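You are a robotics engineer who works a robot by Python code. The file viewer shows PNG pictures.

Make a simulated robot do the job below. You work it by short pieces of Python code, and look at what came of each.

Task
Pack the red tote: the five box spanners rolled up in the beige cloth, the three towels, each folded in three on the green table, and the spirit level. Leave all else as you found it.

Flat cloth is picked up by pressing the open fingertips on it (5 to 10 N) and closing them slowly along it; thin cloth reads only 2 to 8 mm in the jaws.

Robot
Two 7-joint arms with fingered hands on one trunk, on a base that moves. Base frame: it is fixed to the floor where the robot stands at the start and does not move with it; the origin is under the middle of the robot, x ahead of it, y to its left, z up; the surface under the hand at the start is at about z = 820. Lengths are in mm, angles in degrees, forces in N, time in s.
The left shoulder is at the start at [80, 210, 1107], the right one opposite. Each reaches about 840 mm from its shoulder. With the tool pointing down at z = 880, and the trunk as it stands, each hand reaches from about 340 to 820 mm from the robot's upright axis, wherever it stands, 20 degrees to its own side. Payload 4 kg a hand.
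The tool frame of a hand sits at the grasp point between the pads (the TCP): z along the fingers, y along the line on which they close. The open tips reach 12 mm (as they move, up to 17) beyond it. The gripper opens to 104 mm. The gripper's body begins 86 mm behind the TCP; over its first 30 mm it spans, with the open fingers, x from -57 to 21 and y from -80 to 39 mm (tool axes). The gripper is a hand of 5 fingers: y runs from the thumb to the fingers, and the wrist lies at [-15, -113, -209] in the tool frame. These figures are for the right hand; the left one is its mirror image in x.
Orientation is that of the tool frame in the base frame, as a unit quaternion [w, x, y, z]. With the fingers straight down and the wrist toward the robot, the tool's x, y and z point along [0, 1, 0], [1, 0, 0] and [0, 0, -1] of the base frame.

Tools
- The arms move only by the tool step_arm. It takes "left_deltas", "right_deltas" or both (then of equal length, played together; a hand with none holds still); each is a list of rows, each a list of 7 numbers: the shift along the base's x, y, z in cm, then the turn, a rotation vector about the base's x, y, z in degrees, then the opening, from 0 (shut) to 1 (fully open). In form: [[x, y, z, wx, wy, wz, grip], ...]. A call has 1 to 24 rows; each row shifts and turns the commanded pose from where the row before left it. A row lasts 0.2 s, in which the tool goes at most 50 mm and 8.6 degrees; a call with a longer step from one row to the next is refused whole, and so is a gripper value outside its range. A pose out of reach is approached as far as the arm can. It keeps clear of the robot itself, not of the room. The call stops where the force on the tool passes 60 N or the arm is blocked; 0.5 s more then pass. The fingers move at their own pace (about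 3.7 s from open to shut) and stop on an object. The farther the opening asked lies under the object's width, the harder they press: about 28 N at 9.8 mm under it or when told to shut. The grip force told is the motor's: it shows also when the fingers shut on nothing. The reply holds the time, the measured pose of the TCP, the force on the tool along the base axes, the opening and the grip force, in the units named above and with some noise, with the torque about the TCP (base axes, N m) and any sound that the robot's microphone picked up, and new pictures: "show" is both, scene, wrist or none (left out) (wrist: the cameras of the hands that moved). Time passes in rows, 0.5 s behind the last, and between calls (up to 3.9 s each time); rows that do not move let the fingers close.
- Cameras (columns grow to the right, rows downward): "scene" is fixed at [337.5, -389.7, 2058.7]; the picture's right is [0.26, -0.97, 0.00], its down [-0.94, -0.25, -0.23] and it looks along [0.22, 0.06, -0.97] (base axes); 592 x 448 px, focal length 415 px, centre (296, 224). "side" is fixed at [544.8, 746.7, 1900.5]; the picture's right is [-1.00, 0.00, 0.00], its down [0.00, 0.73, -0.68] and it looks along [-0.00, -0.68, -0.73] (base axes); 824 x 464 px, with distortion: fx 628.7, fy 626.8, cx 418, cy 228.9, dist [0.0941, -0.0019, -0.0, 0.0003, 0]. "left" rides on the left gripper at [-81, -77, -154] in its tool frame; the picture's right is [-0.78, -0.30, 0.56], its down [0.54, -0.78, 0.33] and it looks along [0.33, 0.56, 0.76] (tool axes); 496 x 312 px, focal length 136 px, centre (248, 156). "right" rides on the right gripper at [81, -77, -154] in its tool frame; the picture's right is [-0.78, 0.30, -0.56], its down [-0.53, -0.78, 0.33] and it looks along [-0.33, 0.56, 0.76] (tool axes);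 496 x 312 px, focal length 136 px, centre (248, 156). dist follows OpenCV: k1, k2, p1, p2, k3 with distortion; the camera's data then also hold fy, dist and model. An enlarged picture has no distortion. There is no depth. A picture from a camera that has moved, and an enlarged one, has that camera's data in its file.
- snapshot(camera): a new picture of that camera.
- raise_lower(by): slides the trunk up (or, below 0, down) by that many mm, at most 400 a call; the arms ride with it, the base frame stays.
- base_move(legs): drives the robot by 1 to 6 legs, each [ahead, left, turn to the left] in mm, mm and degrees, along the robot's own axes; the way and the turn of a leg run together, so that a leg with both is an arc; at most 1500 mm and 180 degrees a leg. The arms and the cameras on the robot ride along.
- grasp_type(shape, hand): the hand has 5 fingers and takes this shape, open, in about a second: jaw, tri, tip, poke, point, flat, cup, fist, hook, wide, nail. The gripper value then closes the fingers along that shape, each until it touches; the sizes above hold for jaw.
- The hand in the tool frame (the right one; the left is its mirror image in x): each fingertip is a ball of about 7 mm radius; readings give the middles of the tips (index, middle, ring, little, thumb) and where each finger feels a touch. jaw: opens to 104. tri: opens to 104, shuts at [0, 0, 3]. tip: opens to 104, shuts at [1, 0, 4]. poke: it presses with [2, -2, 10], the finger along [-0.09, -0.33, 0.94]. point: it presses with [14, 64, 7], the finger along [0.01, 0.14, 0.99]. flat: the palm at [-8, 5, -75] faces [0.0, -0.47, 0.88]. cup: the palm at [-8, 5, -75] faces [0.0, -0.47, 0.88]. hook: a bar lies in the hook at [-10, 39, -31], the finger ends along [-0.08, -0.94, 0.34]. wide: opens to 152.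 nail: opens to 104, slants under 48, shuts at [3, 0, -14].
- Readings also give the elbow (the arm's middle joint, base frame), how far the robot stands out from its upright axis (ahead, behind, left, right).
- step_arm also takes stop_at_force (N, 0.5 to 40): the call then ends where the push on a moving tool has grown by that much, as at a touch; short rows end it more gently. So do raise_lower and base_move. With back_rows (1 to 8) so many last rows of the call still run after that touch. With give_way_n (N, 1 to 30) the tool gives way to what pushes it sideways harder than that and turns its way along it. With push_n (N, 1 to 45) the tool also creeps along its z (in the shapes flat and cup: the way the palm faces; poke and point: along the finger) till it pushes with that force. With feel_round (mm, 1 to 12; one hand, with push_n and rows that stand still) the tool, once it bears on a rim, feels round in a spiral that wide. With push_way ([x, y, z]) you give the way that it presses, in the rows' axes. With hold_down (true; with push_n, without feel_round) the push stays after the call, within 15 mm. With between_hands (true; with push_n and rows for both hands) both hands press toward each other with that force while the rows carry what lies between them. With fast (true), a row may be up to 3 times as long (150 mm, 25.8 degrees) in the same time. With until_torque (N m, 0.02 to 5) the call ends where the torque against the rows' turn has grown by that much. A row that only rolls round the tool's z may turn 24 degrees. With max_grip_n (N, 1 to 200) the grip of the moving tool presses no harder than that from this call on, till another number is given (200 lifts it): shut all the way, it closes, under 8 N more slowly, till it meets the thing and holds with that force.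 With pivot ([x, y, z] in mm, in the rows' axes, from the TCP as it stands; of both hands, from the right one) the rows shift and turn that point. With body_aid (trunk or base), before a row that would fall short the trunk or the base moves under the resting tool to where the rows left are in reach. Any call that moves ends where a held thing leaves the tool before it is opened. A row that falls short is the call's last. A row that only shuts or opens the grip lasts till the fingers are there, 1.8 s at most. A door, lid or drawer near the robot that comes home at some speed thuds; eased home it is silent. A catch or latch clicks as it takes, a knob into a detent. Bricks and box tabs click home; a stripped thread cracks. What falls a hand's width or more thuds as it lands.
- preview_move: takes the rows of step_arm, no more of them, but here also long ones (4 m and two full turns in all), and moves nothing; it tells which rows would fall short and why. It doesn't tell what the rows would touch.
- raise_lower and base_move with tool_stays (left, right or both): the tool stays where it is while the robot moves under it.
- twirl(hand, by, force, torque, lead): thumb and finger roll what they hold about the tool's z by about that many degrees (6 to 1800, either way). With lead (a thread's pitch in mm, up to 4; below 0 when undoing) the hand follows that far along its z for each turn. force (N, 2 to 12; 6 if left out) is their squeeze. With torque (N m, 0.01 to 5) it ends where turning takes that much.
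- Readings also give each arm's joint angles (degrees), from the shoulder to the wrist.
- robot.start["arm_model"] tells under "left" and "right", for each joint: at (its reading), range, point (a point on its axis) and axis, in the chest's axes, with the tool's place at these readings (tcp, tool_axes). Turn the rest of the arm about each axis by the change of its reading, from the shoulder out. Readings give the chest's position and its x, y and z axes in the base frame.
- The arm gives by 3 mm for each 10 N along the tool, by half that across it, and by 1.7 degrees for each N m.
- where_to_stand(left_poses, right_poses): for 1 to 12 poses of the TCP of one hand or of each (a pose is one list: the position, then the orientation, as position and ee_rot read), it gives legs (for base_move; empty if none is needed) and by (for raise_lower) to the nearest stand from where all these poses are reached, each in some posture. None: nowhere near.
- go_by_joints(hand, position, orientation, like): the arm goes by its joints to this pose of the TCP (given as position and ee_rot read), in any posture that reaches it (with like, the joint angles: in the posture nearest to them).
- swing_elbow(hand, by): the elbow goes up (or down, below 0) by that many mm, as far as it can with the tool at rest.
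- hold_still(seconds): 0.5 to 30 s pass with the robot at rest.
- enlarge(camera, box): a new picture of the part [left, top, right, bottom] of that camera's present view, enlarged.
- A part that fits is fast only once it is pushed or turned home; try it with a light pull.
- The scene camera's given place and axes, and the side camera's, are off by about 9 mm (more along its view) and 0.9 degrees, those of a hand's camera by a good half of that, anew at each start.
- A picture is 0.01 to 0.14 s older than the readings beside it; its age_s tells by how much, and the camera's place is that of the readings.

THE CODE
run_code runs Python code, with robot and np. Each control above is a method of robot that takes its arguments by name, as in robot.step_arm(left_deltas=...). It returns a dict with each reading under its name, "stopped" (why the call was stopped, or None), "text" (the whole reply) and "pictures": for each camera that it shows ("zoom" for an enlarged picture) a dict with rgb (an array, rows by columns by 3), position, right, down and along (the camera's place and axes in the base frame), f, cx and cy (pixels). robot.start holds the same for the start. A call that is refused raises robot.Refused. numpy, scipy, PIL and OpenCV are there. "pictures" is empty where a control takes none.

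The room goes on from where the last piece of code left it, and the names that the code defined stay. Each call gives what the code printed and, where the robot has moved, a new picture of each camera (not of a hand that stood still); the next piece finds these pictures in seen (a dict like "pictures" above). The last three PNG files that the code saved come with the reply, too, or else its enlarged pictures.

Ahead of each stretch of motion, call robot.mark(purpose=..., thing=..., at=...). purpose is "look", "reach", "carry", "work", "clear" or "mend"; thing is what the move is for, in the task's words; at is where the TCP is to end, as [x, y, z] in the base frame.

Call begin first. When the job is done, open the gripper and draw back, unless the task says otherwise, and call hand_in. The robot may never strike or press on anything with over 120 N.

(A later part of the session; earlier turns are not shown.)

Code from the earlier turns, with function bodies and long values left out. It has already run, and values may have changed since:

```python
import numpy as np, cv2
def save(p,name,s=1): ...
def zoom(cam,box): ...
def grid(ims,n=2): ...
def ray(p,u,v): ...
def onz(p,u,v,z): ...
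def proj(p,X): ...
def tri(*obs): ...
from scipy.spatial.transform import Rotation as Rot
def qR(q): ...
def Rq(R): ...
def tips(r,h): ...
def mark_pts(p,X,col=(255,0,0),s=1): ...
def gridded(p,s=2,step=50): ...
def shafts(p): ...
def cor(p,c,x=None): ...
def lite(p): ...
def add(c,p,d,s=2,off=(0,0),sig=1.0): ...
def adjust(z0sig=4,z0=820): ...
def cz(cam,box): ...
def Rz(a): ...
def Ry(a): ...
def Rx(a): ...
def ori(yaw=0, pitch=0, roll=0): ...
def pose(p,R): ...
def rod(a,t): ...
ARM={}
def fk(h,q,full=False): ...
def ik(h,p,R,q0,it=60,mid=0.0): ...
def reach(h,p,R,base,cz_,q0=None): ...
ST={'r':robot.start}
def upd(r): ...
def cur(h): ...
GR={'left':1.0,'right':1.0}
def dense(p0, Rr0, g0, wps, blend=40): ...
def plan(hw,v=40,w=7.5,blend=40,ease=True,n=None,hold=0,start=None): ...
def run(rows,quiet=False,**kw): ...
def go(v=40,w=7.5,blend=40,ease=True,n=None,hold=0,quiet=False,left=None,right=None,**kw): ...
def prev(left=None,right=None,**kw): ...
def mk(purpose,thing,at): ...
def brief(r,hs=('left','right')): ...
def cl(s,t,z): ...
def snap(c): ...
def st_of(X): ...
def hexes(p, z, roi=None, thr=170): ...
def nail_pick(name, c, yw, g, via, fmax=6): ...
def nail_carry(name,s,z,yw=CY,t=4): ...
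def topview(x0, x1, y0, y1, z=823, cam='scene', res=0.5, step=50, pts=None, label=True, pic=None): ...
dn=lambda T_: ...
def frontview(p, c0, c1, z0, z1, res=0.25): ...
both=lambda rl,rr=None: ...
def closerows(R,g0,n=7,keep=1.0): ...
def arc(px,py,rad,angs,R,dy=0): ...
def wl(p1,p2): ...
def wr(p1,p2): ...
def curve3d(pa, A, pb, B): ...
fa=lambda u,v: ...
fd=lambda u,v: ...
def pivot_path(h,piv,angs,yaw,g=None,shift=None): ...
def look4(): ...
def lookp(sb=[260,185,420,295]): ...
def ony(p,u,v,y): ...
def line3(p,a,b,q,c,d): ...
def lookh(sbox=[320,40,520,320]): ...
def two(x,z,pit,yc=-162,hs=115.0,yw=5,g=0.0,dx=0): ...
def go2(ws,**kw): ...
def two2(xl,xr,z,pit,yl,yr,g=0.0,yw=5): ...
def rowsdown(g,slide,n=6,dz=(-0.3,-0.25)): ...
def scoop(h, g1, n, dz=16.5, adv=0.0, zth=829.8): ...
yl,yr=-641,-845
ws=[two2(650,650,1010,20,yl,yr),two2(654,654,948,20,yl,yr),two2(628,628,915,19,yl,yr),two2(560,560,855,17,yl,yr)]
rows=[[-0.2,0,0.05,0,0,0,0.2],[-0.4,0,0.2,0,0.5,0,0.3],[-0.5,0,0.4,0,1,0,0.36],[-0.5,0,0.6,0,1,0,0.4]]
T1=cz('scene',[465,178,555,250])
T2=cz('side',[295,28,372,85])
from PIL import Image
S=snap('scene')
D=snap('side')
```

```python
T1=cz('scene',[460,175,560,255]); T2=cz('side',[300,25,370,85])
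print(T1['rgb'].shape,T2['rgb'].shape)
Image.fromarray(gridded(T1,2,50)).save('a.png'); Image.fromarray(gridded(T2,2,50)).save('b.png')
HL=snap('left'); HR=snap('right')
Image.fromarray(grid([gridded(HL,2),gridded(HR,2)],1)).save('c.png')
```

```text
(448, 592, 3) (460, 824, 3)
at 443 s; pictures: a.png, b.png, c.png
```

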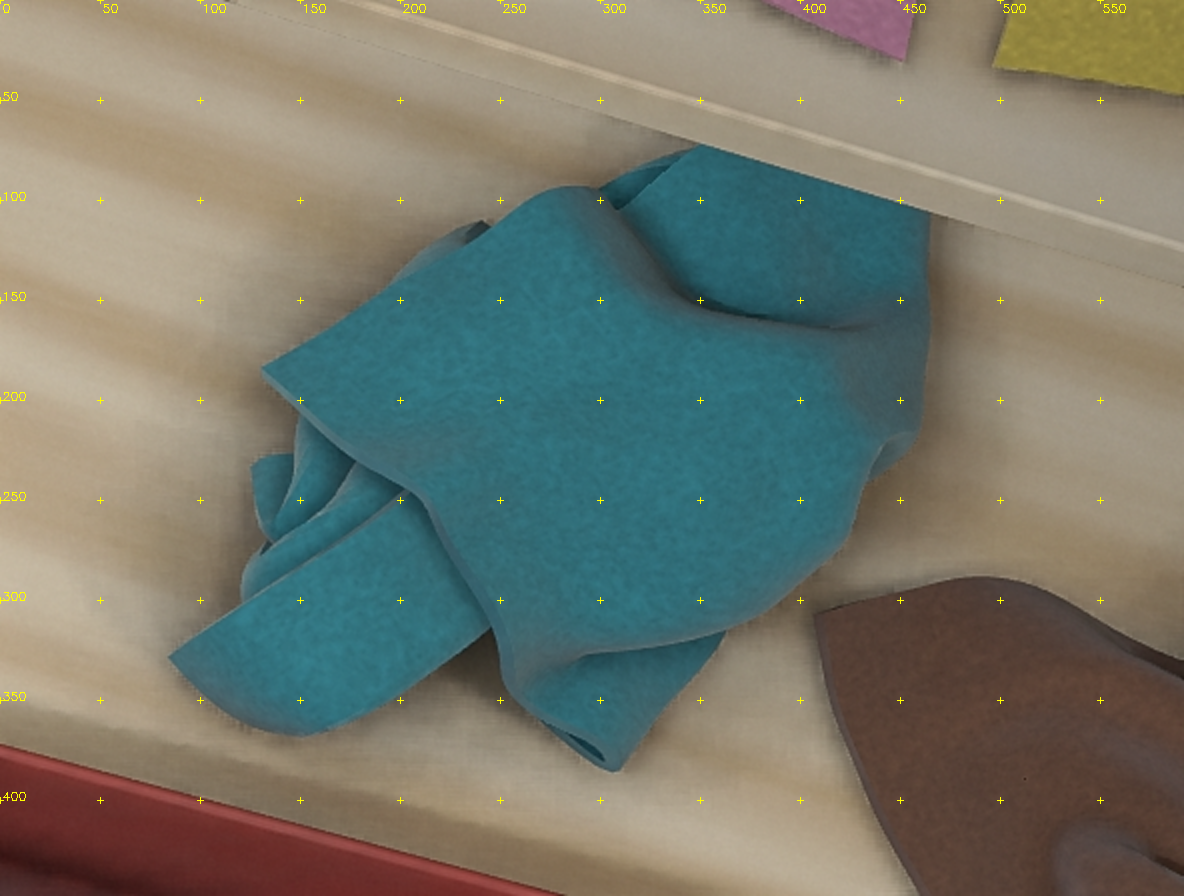

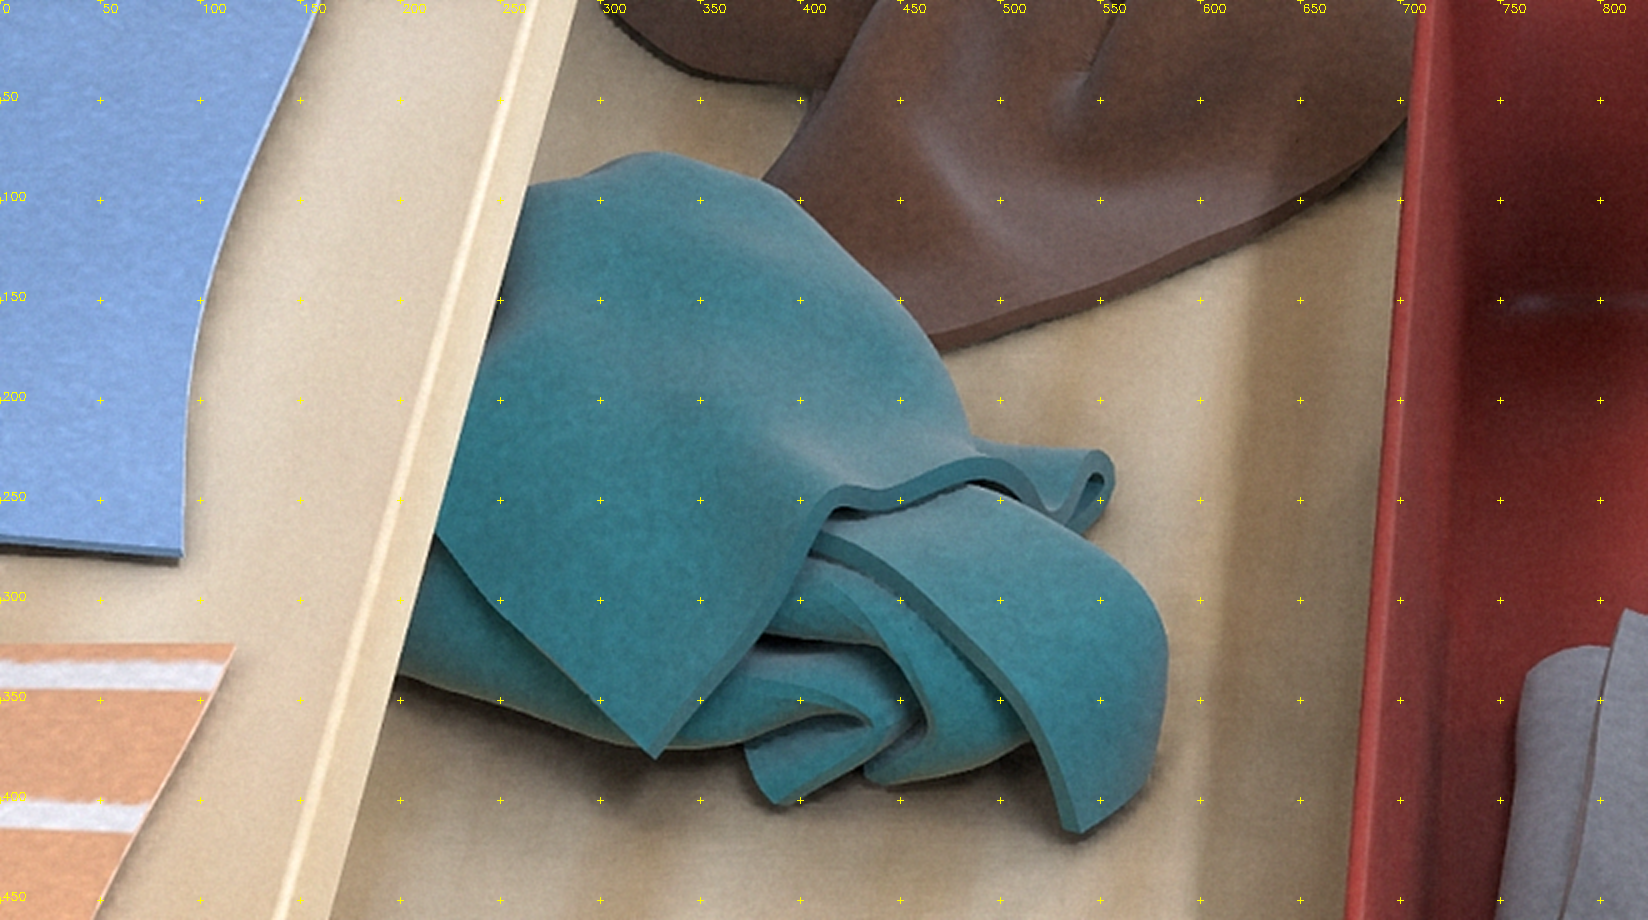

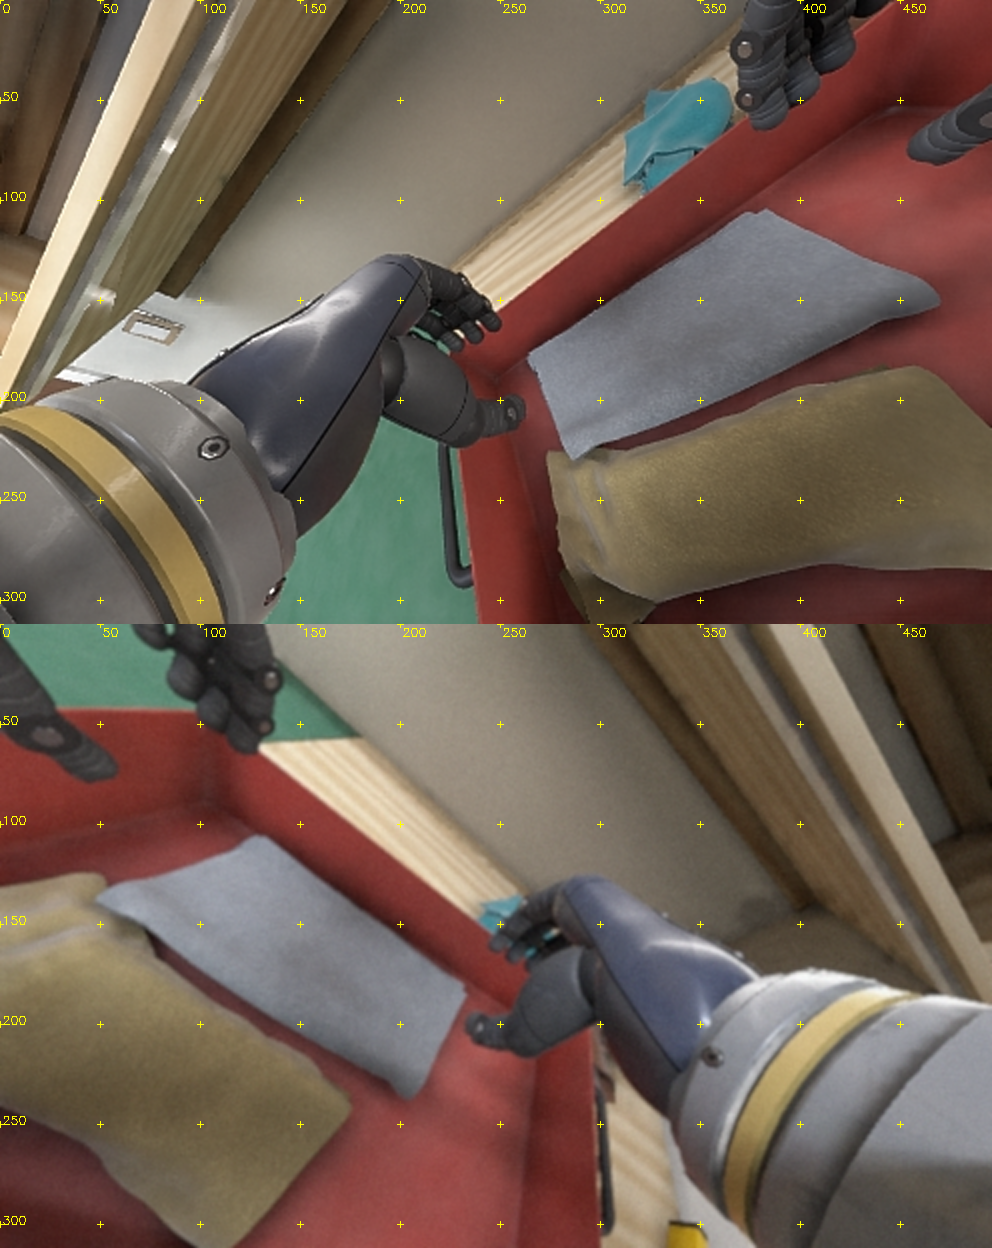

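```python
print('corner',tri((T1,131,184),(T2,327,377)))
print('hem knee',tri((T1,208,245),(T2,418,246)))
print('hem',tri((T1,248,315),(T2,490,231)))
print('loop',tri((T1,308,383),(T2,552,230)))
print('tip2',tri((T1,85,328),(T2,538,414)))
print('tip3',tri((T1,126,232),(T2,388,401)))
for X in curve3d(T2,[(300,350),(270,322),(240,292),(220,268)],T1,[(131,184),(190,145),(245,115),(275,94)]): print(X)
for X in curve3d(T2,[(350,350),(380,312),(405,268),(450,243)],T1,[(131,184),(175,227),(208,245),(230,280),(248,315)]): print(X)
for X in curve3d(T2,[(525,380),(500,340),(460,305),(410,270)],T1,[(85,328),(130,295),(170,268),(203,245)]): print(X)
Z=cz('left',[300,30,380,105]); Image.fromarray(gridded(Z,2)).save('a.png')
```

```text
corner (array([ 823.9, -851.5,  839.5]), [0.7, 0.7])
hem knee (array([ 787.8, -882.6,  876.6]), [0.2, 0.2])
hem (array([ 763. , -916.1,  861.4]), [1.2, 1.2])
loop (array([ 745.3, -967.3,  829.9]), [0.9, 0.9])
tip2 (array([ 743.2, -847. ,  825.4]), [0.4, 0.4])
tip3 (array([ 802.8, -860. ,  822.9]), [0.5, 0.5])
(array([ 833.7, -859.6,  845.8]), [0.1, 0.1])
(array([ 845.4, -869.8,  851.5]), [0.1, 0.1])
(array([ 857.6, -881.9,  856.9]), [0.0, 0.0])
(array([ 865.6, -890.4,  862. ]), [0.0, 0.0])
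(array([ 815. , -862.8,  843.6]), [0.0, 0.0])
(array([ 802.9, -868.5,  856.8]), [0.1, 0.1])
(array([ 792.4, -874.7,  872. ]), [0.0, 0.0])
(array([ 777.7, -899. ,  867.4]), [0.0, 0.0])
(array([ 747.6, -849.5,  839.2]), [0.0, 0.0])
(array([ 756.3, -855.1,  853.1]), [0.1, 0.1])
(array([ 772. , -868.4,  859.9]), [0.0, 0.0])
(array([ 792. , -885.2,  864.4]), [0.1, 0.1])
at 443 s; pictures: a.png
```

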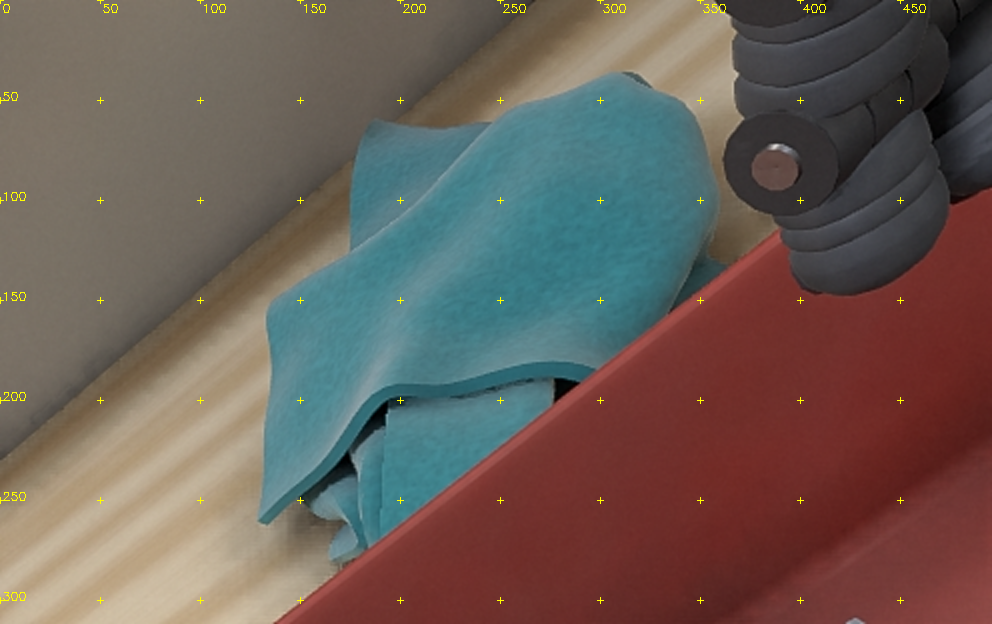

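```python
def quat(R):
    q=Rot.from_matrix(R).as_quat(); return [float(q[3]),float(q[0]),float(q[1]),float(q[2])]
for pit in (-10,-18,-25):
    R=ori(-10,pit,-22); P=np.array([826,-867,852.])
    W=P+R@[15,-113,-209]
    print(pit,W.round(),robot.where_to_stand(left_poses=[list(P)+quat(R),list(P-R@[0,0,70])+quat(R)])['text'])
Image.fromarray(cz('side',[440,120,680,360])['rgb']).save('a.png')
Image.fromarray(cz('scene',[300,320,592,448])['rgb']).save('b.png')
```

```text
-10 [ 765. -763. 1057.] legs: [[225.0, -75.0, 0.0]]
by: 0.0
-18 [ 793. -768. 1066.] legs: [[225.0, -150.0, 0.0]]
by: 0.0
-25 [ 819. -772. 1070.] legs: [[300.0, -75.0, 0.0]]
by: 0.0
at 443 s; pictures: scene, side, a.png, b.png
```

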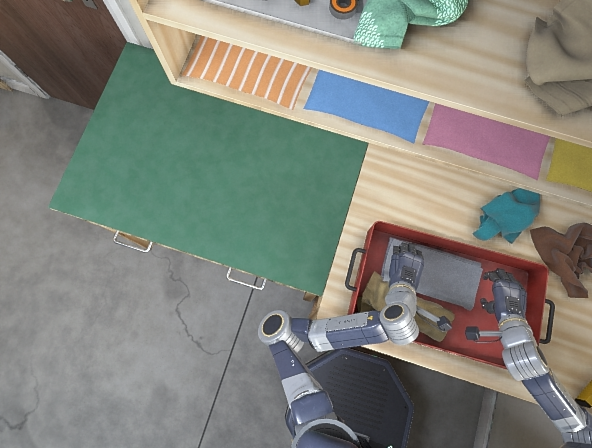

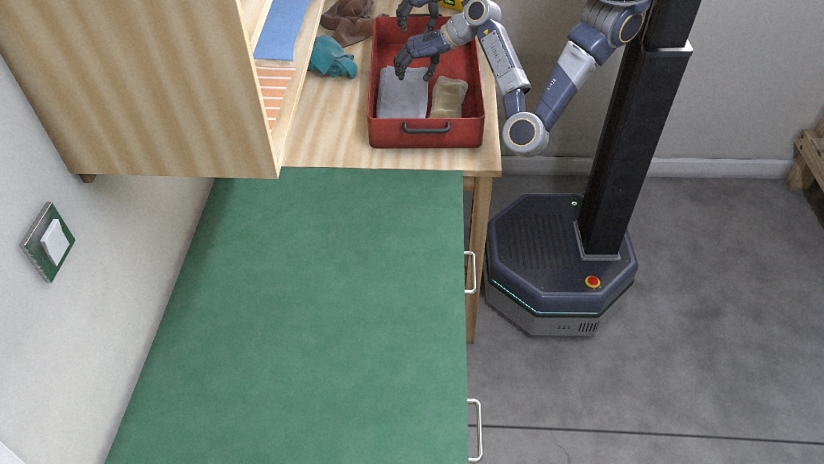

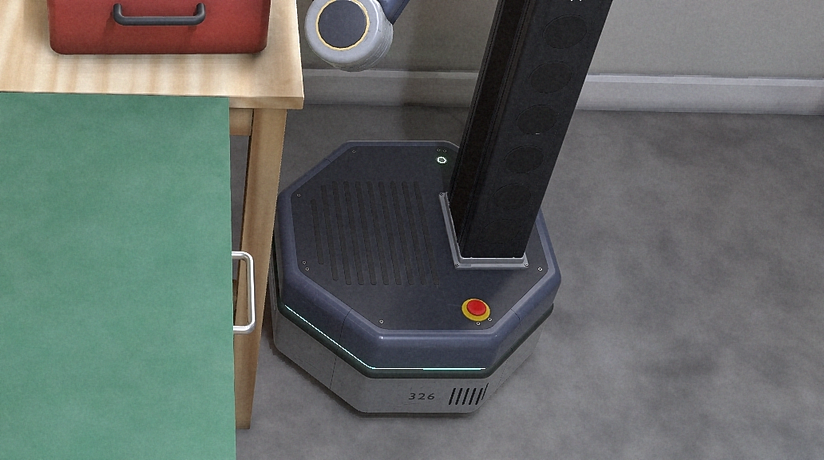

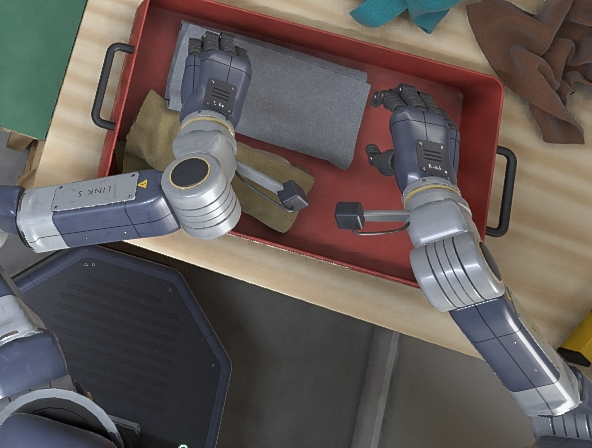

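```python
q0=ST['r']['left_joint angles']
print(ARM['left']['rng'])
for base in [(130,-800),(170,-820),(200,-830),(220,-850)]:
  for pit,ro in ((0,-25),(-10,-22),(-18,-22)):
    R=ori(-10,pit,ro); P=np.array([826,-867,852.])
    print(base,pit,reach('left',P,R,base,1204,q0))
print('layer2',[x[0] for x in curve3d(T2,[(410,282),(440,310),(462,355),(437,385)],T1,[(180,230),(165,252),(135,270),(122,290),(122,300)])])
print('layer3',[x[0] for x in curve3d(T2,[(375,342),(410,348),(435,360)],T1,[(150,210),(148,240),(138,268),(130,260),(126,232)])])
print('bulge',[x[0] for x in curve3d(T2,[(200,337),(240,350),(280,365)],T1,[(240,112),(215,122),(198,140),(170,175)])])
print(onz(T1,240,112,835),onz(T1,215,122,835),onz(T1,198,140,835),onz(T2,200,337,826),onz(T2,280,365,826),onz(T2,350,374,826))
print(tri((T1,131,184),(T2,327,377),(Z,131,261)))
```

```text
[[-107.  107.]
 [ -66.  124.]
 [-147.  147.]
 [   2.  147.]
 [-164.  164.]
 [-115.  115.]
 [-172.  172.]]
(130, -800) 0 {'q': array([ -5.,  62., -48.,  30.,  54., -42.,  19.]), 'e': np.float64(0.0), 'er': np.float64(0.0), 'marg': 28, 'j': 4, 'elbow': array([ 470., -600., 1053.])}
(130, -800) -10 {'q': array([-15.,  74., -41.,   5.,  57., -48.,  10.]), 'e': np.float64(0.0), 'er': np.float64(0.0), 'marg': 3, 'j': 4, 'elbow': array([ 488., -654., 1106.])}
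(130, -800) -18 {'q': array([-23.,  84., -36.,   4.,  61., -51.,   1.]), 'e': np.float64(163.3), 'er': np.float64(22.0), 'marg': 2, 'j': 4, 'elbow': array([ 489., -695., 1159.])}
(170, -820) 0 {'q': array([  5.,  55., -54.,  50.,  47., -46.,  29.]), 'e': np.float64(0.0), 'er': np.float64(0.0), 'marg': 48, 'j': 4, 'elbow': array([ 486., -574., 1022.])}
(170, -820) -10 {'q': array([ -1.,  62., -51.,  38.,  52., -56.,  26.]), 'e': np.float64(0.0), 'er': np.float64(0.0), 'marg': 36, 'j': 4, 'elbow': array([ 510., -602., 1053.])}
(170, -820) -18 {'q': array([ -8.,  68., -47.,  22.,  57., -61.,  20.]), 'e': np.float64(0.0), 'er': np.float64(0.0), 'marg': 20, 'j': 4, 'elbow': array([ 524., -634., 1081.])}
(200, -830) 0 {'q': array([ 11.,  50., -57.,  61.,  43., -50.,  33.]), 'e': np.float64(0.0), 'er': np.float64(0.0), 'marg': 59, 'j': 4, 'elbow': array([ 497., -562., 1004.])}
(200, -830) -10 {'q': array([  5.,  57., -56.,  51.,  50., -58.,  32.]), 'e': np.float64(0.0), 'er': np.float64(0.0), 'marg': 49, 'j': 4, 'elbow': array([ 525., -581., 1034.])}
(200, -830) -18 {'q': array([  1.,  63., -54.,  40.,  56., -64.,  29.]), 'e': np.float64(0.0), 'er': np.float64(0.0), 'marg': 38, 'j': 4, 'elbow': array([ 542., -602., 1057.])}
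(220, -850) 0 {'q': array([ 17.,  47., -59.,  68.,  42., -52.,  33.]), 'e': np.float64(0.0), 'er': np.float64(0.0), 'marg': 63, 'j': 6, 'elbow': array([ 498., -563.,  992.])}
(220, -850) -10 {'q': array([ 12.,  55., -59.,  60.,  49., -60.,  34.]), 'e': np.float64(0.0), 'er': np.float64(0.0), 'marg': 55, 'j': 6, 'elbow': array([ 531., -575., 1023.])}
(220, -850) -18 {'q': array([  8.,  60., -59.,  50.,  57., -65.,  32.]), 'e': np.float64(0.0), 'er': np.float64(0.0), 'marg': 48, 'j': 4, 'elbow': array([ 551., -590., 1047.])}
layer2 [array([ 790. , -867.7,  870.3]), array([ 779.1, -863. ,  861.2]), array([ 772. , -859. ,  843.9]), array([ 784.4, -869.7,  823.4])]
layer3 [array([ 804.9, -861.5,  848.1]), array([ 792.3, -864.2,  843.6]), array([ 783.4, -864.7,  837.9])]
bulge [array([ 878.4, -896. ,  827.6]), array([ 861.7, -886.2,  828.3]), array([ 845.7, -878.9,  826.3])]
[ 884.06955471 -904.55992531  835.        ] [ 874.5135044  -892.14627315  835.        ] [ 861.62967267 -884.79196714  835.        ] [ 878.88114836 -898.48816948  826.        ] [ 845.65561312 -879.32604775  826.        ] [ 817.9601584  -873.21100417  826.        ]
(array([ 823.9, -851.6,  839.8]), [0.6, 0.9, 0.5])
at 443 s; pictures: none, as the robot has not moved
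```

```python
Rg=ori(-16,-18,-10)
def tcp_from_index(F,R,g,h='left'):
    sx=-6 if h=='left' else 6
    return np.array(F,float)-R@[sx,g*52+7.3,4]
WP=[((866,-868,890),0.45),((858,-873,832),0.45),((838,-870,833),0.45),((832,-873,850),0.38),((831,-875,860),0.0)]
for F,g in WP:
    P=tcp_from_index(F,Rg,g); print(P.round(),'thumb',(P+Rg@[0,-(g*52+7.5),3]).round(),'ring',(P+Rg@[28,g*52+8,0]).round(),reach('left',P,Rg,(190,-830),1204,q0))
mk('reach','teal towel',tcp_from_index(WP[0][0],Rg,0.45))
r=upd(robot.base_move(legs=[[142,-110,0]])); brief(r,['left','right']); print(r['robot x, y, heading'])
P0=tcp_from_index(WP[0][0],Rg,0.45)
pr,Rr=cur('right')
L=[(np.array([810,-820,975.]),ori(-13,-8,-7),0.45),(P0,Rg,0.45)]
Rw=[(np.array([640,-1010,1015.]),ori(5,18,15),0.45),(np.array([625,-1025,1020.]),ori(5,20,20),0.45)]
prev(left=L,right=Rw)
```

```text
[ 841. -854.  902.] thumb [ 811. -846.  909.] ring [ 875. -835.  888.] {'q': array([ -6.,  74., -55.,  28.,  56., -71.,  17.]), 'e': np.float64(0.0), 'er': np.float64(0.0), 'marg': 26, 'j': 4, 'elbow': array([ 556., -634., 1111.])}
[ 833. -859.  844.] thumb [ 803. -851.  851.] ring [ 867. -840.  830.] {'q': array([ -8.,  69., -53.,  26.,  53., -65.,  16.]), 'e': np.float64(0.0), 'er': np.float64(0.0), 'marg': 24, 'j': 4, 'elbow': array([ 546., -642., 1085.])}
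[ 813. -856.  845.] thumb [ 783. -848.  852.] ring [ 847. -837.  831.] {'q': array([ -3.,  66., -58.,  37.,  53., -67.,  22.]), 'e': np.float64(0.0), 'er': np.float64(0.0), 'marg': 35, 'j': 4, 'elbow': array([ 541., -616., 1073.])}
[ 810. -860.  861.] thumb [ 784. -853.  867.] ring [ 841. -840.  848.] {'q': array([ -2.,  67., -60.,  39.,  54., -69.,  23.]), 'e': np.float64(0.0), 'er': np.float64(0.0), 'marg': 37, 'j': 4, 'elbow': array([ 544., -613., 1079.])}
[ 827. -867.  865.] thumb [ 819. -865.  865.] ring [ 840. -842.  858.] {'q': array([ -7.,  70., -55.,  30.,  54., -67.,  19.]), 'e': np.float64(0.0), 'er': np.float64(0.0), 'marg': 28, 'j': 4, 'elbow': array([ 548., -637., 1090.])}
t 444.7 stopped: None
  left [699.8, -749.7, 984.8] ypr [-5.0, 13.7, -0.1] F [-0.3, 0.0, 1.3] open 44.5 gf 0.0 elbow [447.0, -485.0, 1000.0] q [34, 48, -71, 116, 13, -89, 48]
  right [698.1, -962.1, 984.7] ypr [4.6, 14.2, 0.1] F [1.0, -1.0, -0.9] open 45.5 gf 0.0 elbow [419.0, -1231.0, 1023.0] q [47, 54, -78, 118, 20, -82, 49]
[197.4, -828.7, -0.5]
7 rows: every row is in reach
left fingertips at the last pose, as now bent (base frame): [[865.0, -868.0, 891.0], [869.0, -852.0, 888.0], [875.0, -835.0, 888.0], [884.0, -821.0, 896.0], [811.0, -846.0, 909.0]]
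right fingertips at the last pose, as now bent (base frame): [[653.0, -1015.0, 1029.0], [656.0, -1031.0, 1023.0], [659.0, -1048.0, 1020.0], [661.0, -1065.0, 1028.0], [597.0, -1026.0, 1007.0]]
at 445 s; pictures: scene, right, left, side
```

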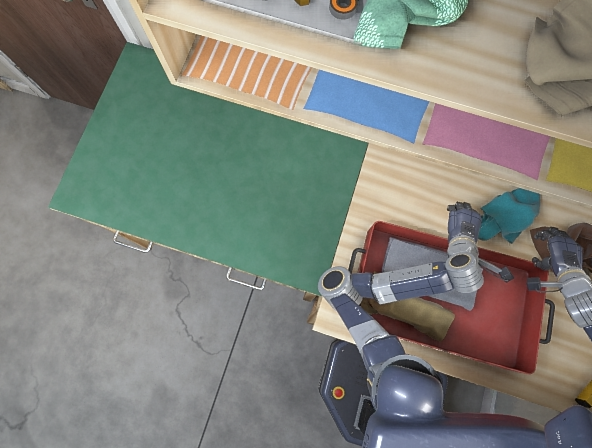

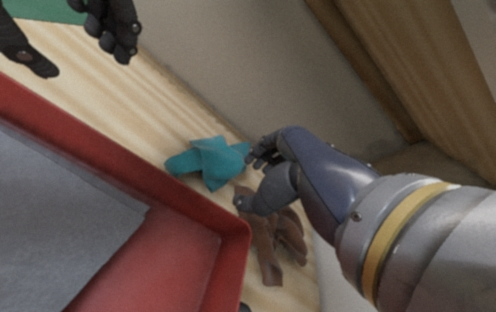

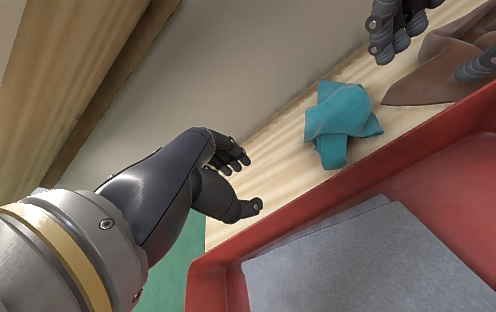

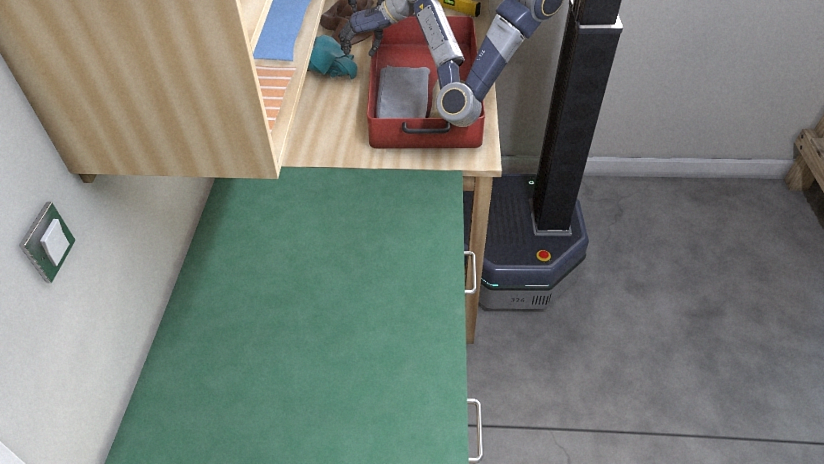

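```python
ZL=cz('left',[290,70,400,180]); ZR=cz('right',[155,120,265,200])
BL=cz('left',[376,0,496,120]); BR=cz('right',[220,170,330,300])
Image.fromarray(gridded(ZL,2)).save('a.png'); Image.fromarray(gridded(ZR,2)).save('b.png')
LV=cz('side',[420,0,500,40])
Image.fromarray(grid([BL['rgb'],BR['rgb'],LV['rgb']])).save('c.png')
```

```text
at 445 s; pictures: a.png, b.png, c.png
```

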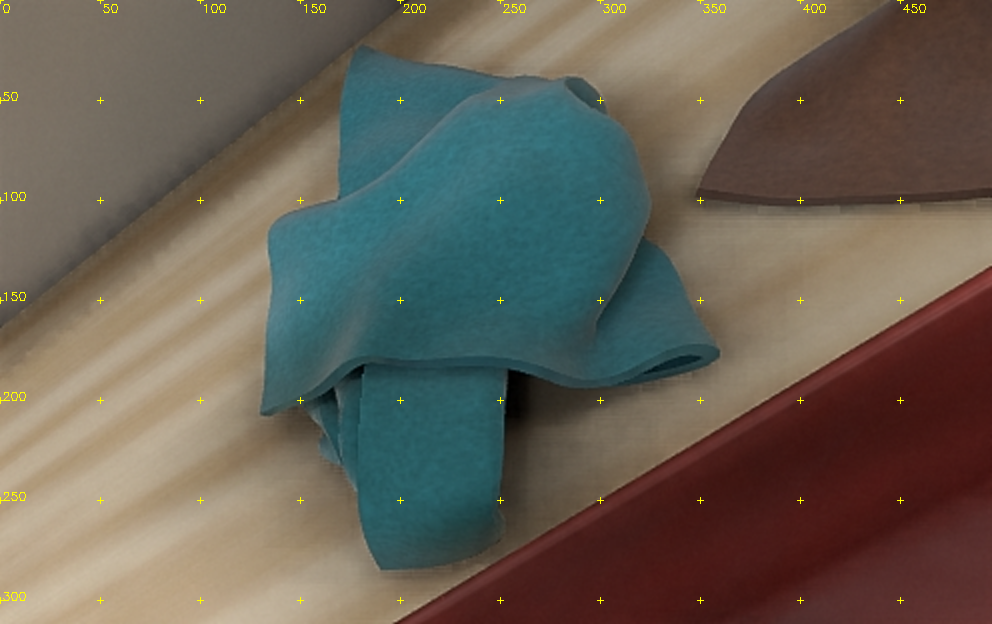

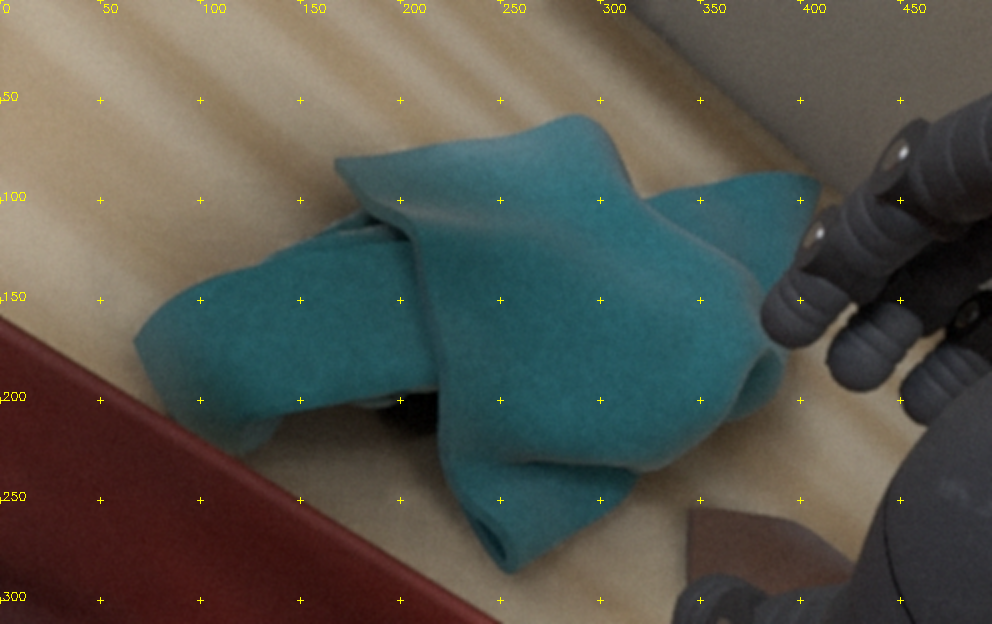

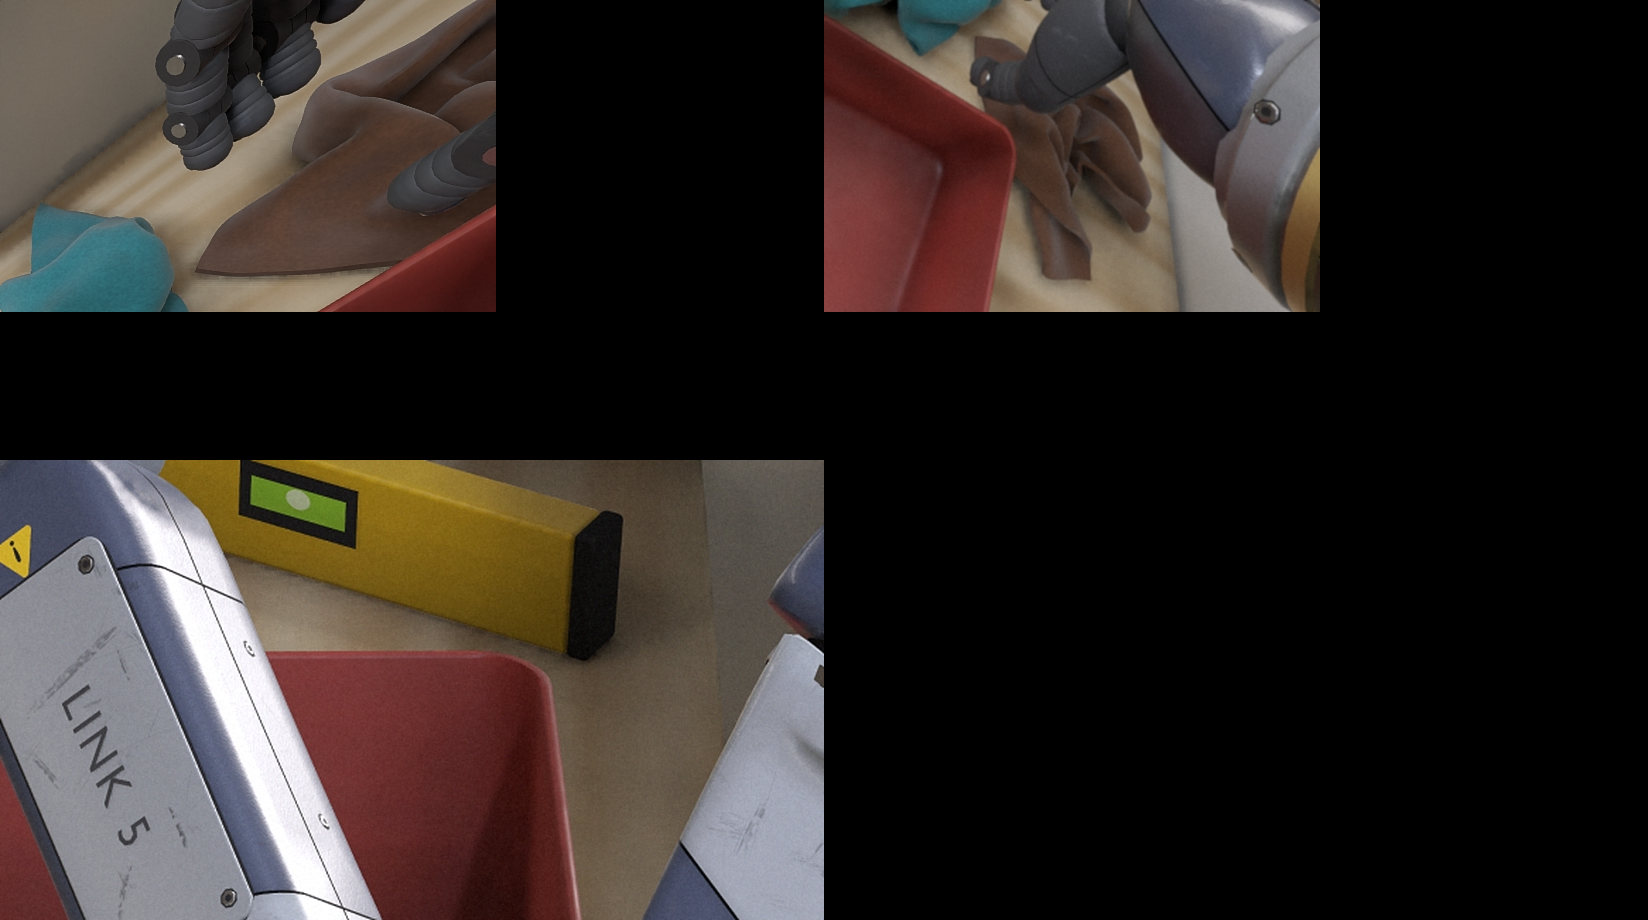

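```python
print(tri((ZL,130,206),(ZR,167,81)),tri((ZL,130,206),(ZR,167,81),(T1,131,184),(T2,327,377)))
print('far tip',tri((ZL,179,22),(ZR,410,90)),'brown corner',tri((ZL,349,96),(ZR,345,254),(T1,408,307)))
P1=tcp_from_index((860,-872,846),Rg,0.45)
L=[(np.array([815,-825,970.]),ori(-13,-10,-7),0.45),(P0,Rg,0.45),(P1,Rg,0.45)]
Rw=[(np.array([640,-985,1005.]),ori(5,16,8),0.45),(np.array([632,-990,1010.]),ori(5,17,10),0.45),(np.array([630,-990,1010.]),ori(5,17,10),0.45)]
mk('reach','teal towel',P1)
r=go(left=L,right=Rw,v=35,hold=1); print(tips(r,'left'))
ZL2=cz('left',[200,110,330,230]); ZR2=cz('right',[150,100,250,190]); SD=cz('side',[300,25,370,85])
Image.fromarray(gridded(ZL2,2)).save('a.png'); Image.fromarray(gridded(ZR2,2)).save('b.png'); Image.fromarray(SD['rgb']).save('c.png')
```

```text
(array([ 830.4, -852.1,  834.9]), [0.2, 0.2]) (array([ 824.6, -851.9,  840.1]), [1.2, 1.2, 0.3, 1.7])
far tip (array([  987.4, -1012. ,   849.5]), [0.8, 0.8]) brown corner (array([  803.2, -1016.3,   825.8]), [0.2, 1.2, 1.0])
t 447.4 stopped: None
  left [834.7, -857.7, 858.8] ypr [-16.1, -18.2, -9.8] F [-0.6, -0.9, 0.9] open 44.5 gf 0.1 elbow [549.0, -636.0, 1081.0] q [-6, 68, -50, 31, 49, -68, 17]
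  right [630.2, -990.7, 1010.2] ypr [4.9, 16.9, 10.1] F [2.0, -0.1, -1.3] open 45.5 gf 0.0 elbow [320.0, -1252.0, 996.0] q [71, 46, -81, 134, 31, -76, 41]
   > left joints allow a turn about the tool's z of: [30.0, -40.0]
   > right joints allow a turn about the tool's z of: [40.0, -230.0]
[[ 859.58270074 -871.23627447  846.55743174]
 [ 863.04629241 -855.27778756  844.16782335]
 [ 869.77948631 -838.65279289  844.05098168]
 [ 878.599779   -824.50431961  853.09770158]
 [ 805.00999453 -849.65761262  865.78452434]]
at 447 s; pictures: scene, right, left, side, a.png, b.png, c.png
```

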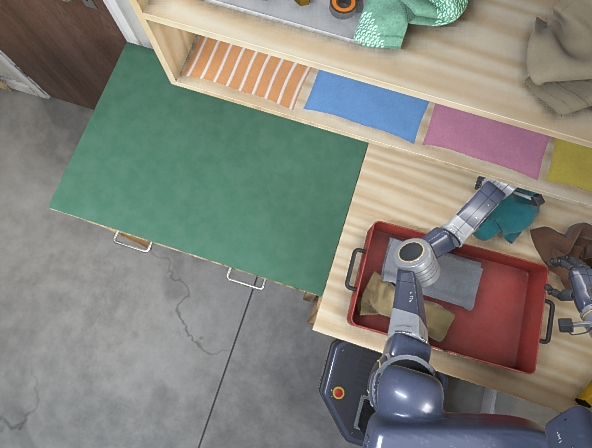

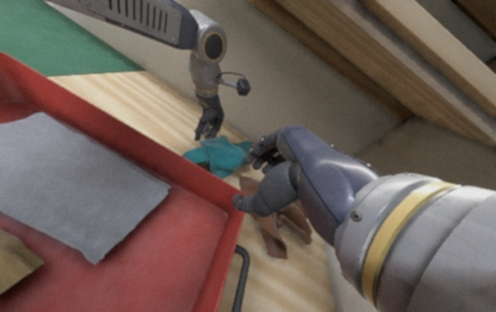

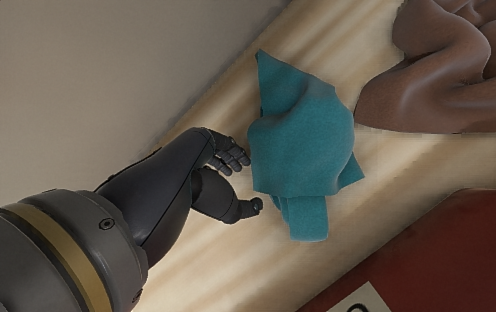

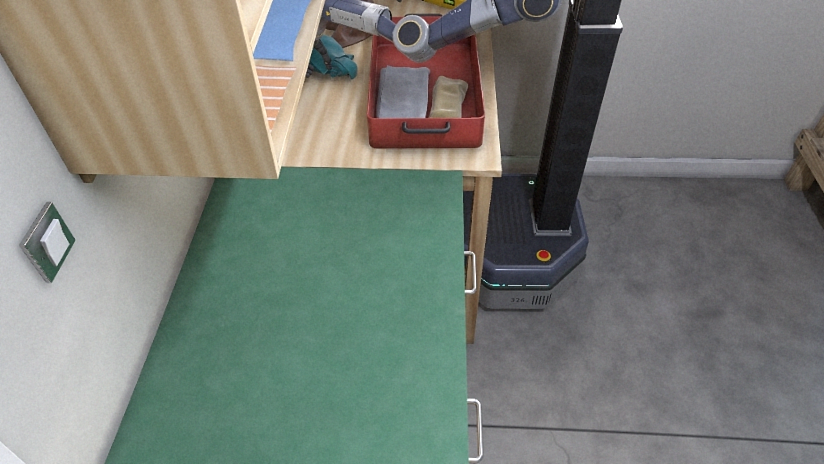

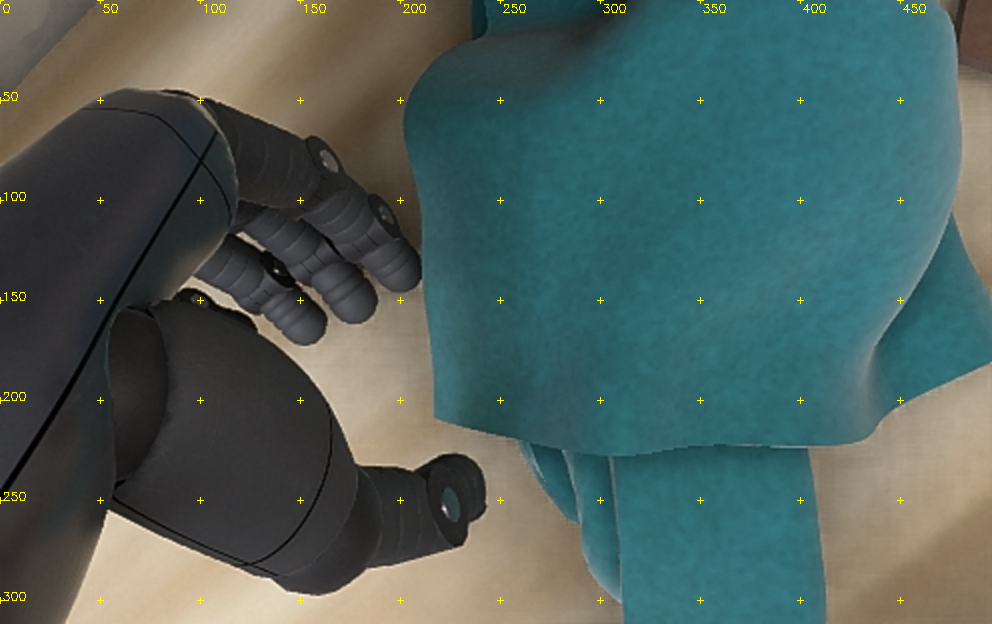

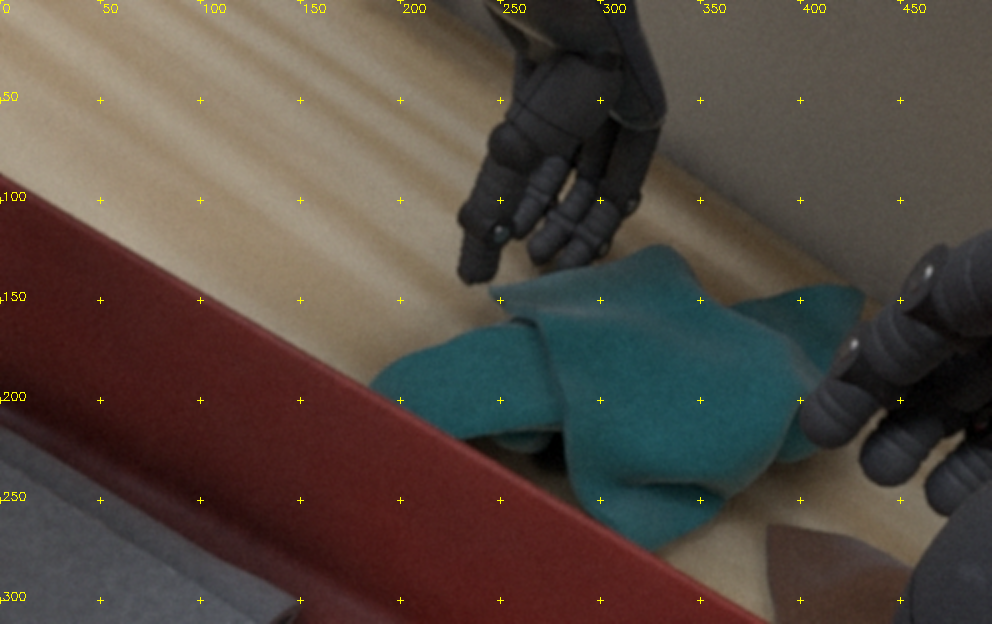

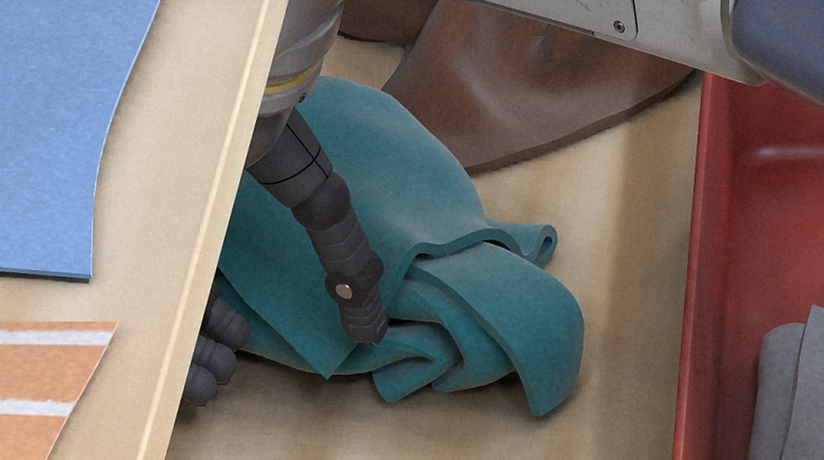

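```python
def rows_to(h,seq):
    # seq: list of (pos,R,grip), one row each
    p,R=cur(h); out=[]
    for P,Rn,g in seq:
        P=np.array(P,float); out.append([float(x) for x in np.r_[(P-p)/10,np.degrees(Rot.from_matrix(Rn@R.T).as_rotvec()),g].round(4)]); p,R=P,Rn
    return out
Fs=[((858,-874,836),.45),((852,-874,832.5),.45),((844,-873,833),.45),((838,-872,836),.43),((835,-873,844),.40),((833,-875,852),.35),((832,-876,857),.29),((831,-877,859),.23),((831,-877,860),.17),((831,-877,861),.11),((831,-877,861),.05),((831,-877,861),0),((831,-877,861),0)]
seq=[(tcp_from_index(F,Rg,max(g,0.04)),Rg,g) for F,g in Fs]
mk('reach','teal towel',seq[-1][0])
r=run({'left_deltas':rows_to('left',seq)},max_grip_n=20); print(r['text'][:900])
ZL2=cz('left',[200,110,330,230]); ZR2=cz('right',[150,100,250,190]); SD=cz('side',[300,25,370,85])
Image.fromarray(grid([ZL2['rgb'],ZR2['rgb'],SD['rgb']])).save('c.png')
```

```text
t 450.8 stopped: None
  left [825.4, -868.6, 866.1] ypr [-15.8, -18.0, -10.3] F [0.5, -0.3, 0.6] open 5.4 gf 19.7 elbow [548.0, -632.0, 1078.0] q [-5, 68, -52, 35, 49, -70, 21]
   > left joints allow a turn about the tool's z of: [40.0, -40.0]
time: 450.8
left_position: [825.4, -868.6, 866.1]
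left_ee_rot: [-0.071, 0.776, 0.605, -0.165]
left_ft_force: [0.5, -0.3, 0.6]
left_ft_torque: [-0.08, 0.14, -0.23]
left_opening: 5.4
left_gripper_force: 19.7
left_shape: jaw
left_fingertips: [[-5.0, 9.3, 3.8], [11.1, 6.6, 1.6], [29.0, 4.8, 0.6], [43.0, 6.3, -11.7], [0.8, -7.0, 0.6]]
left_joint angles: [-5.1, 67.5, -51.9, 35.0, 49.1, -69.7, 21.1]
left_elbow: [548.0, -632.0, 1078.0]
right_position: [630.1, -990.7, 1010.2]
right_ee_rot: [0.035, 0.657, 0.735, 0.167]
right_ft_force: [2.0, -0.3, -1.3]
right_ft_torque: [0.07, -0.01, 0.11]
right_opening: 45.5
right_gripper_force: 0.0
right_shape: jaw
right_fingertips: [[6.0, 29.8, 4.4], [-11.7, 30.4, 3.8], [-27.7, 29.7, 1.5], [-42.3, 32.9, -12.2], [-0.8, -30.8, 3.1]]
right_joint angles: [71.1, 46.6, -81.1, 134.4, 31.1, -76.6, 41.1]
right_elbow: [321.0, -1252.0, 996.0]
left joints allow a turn about
at 451 s; pictures: scene, left, side, c.png
```

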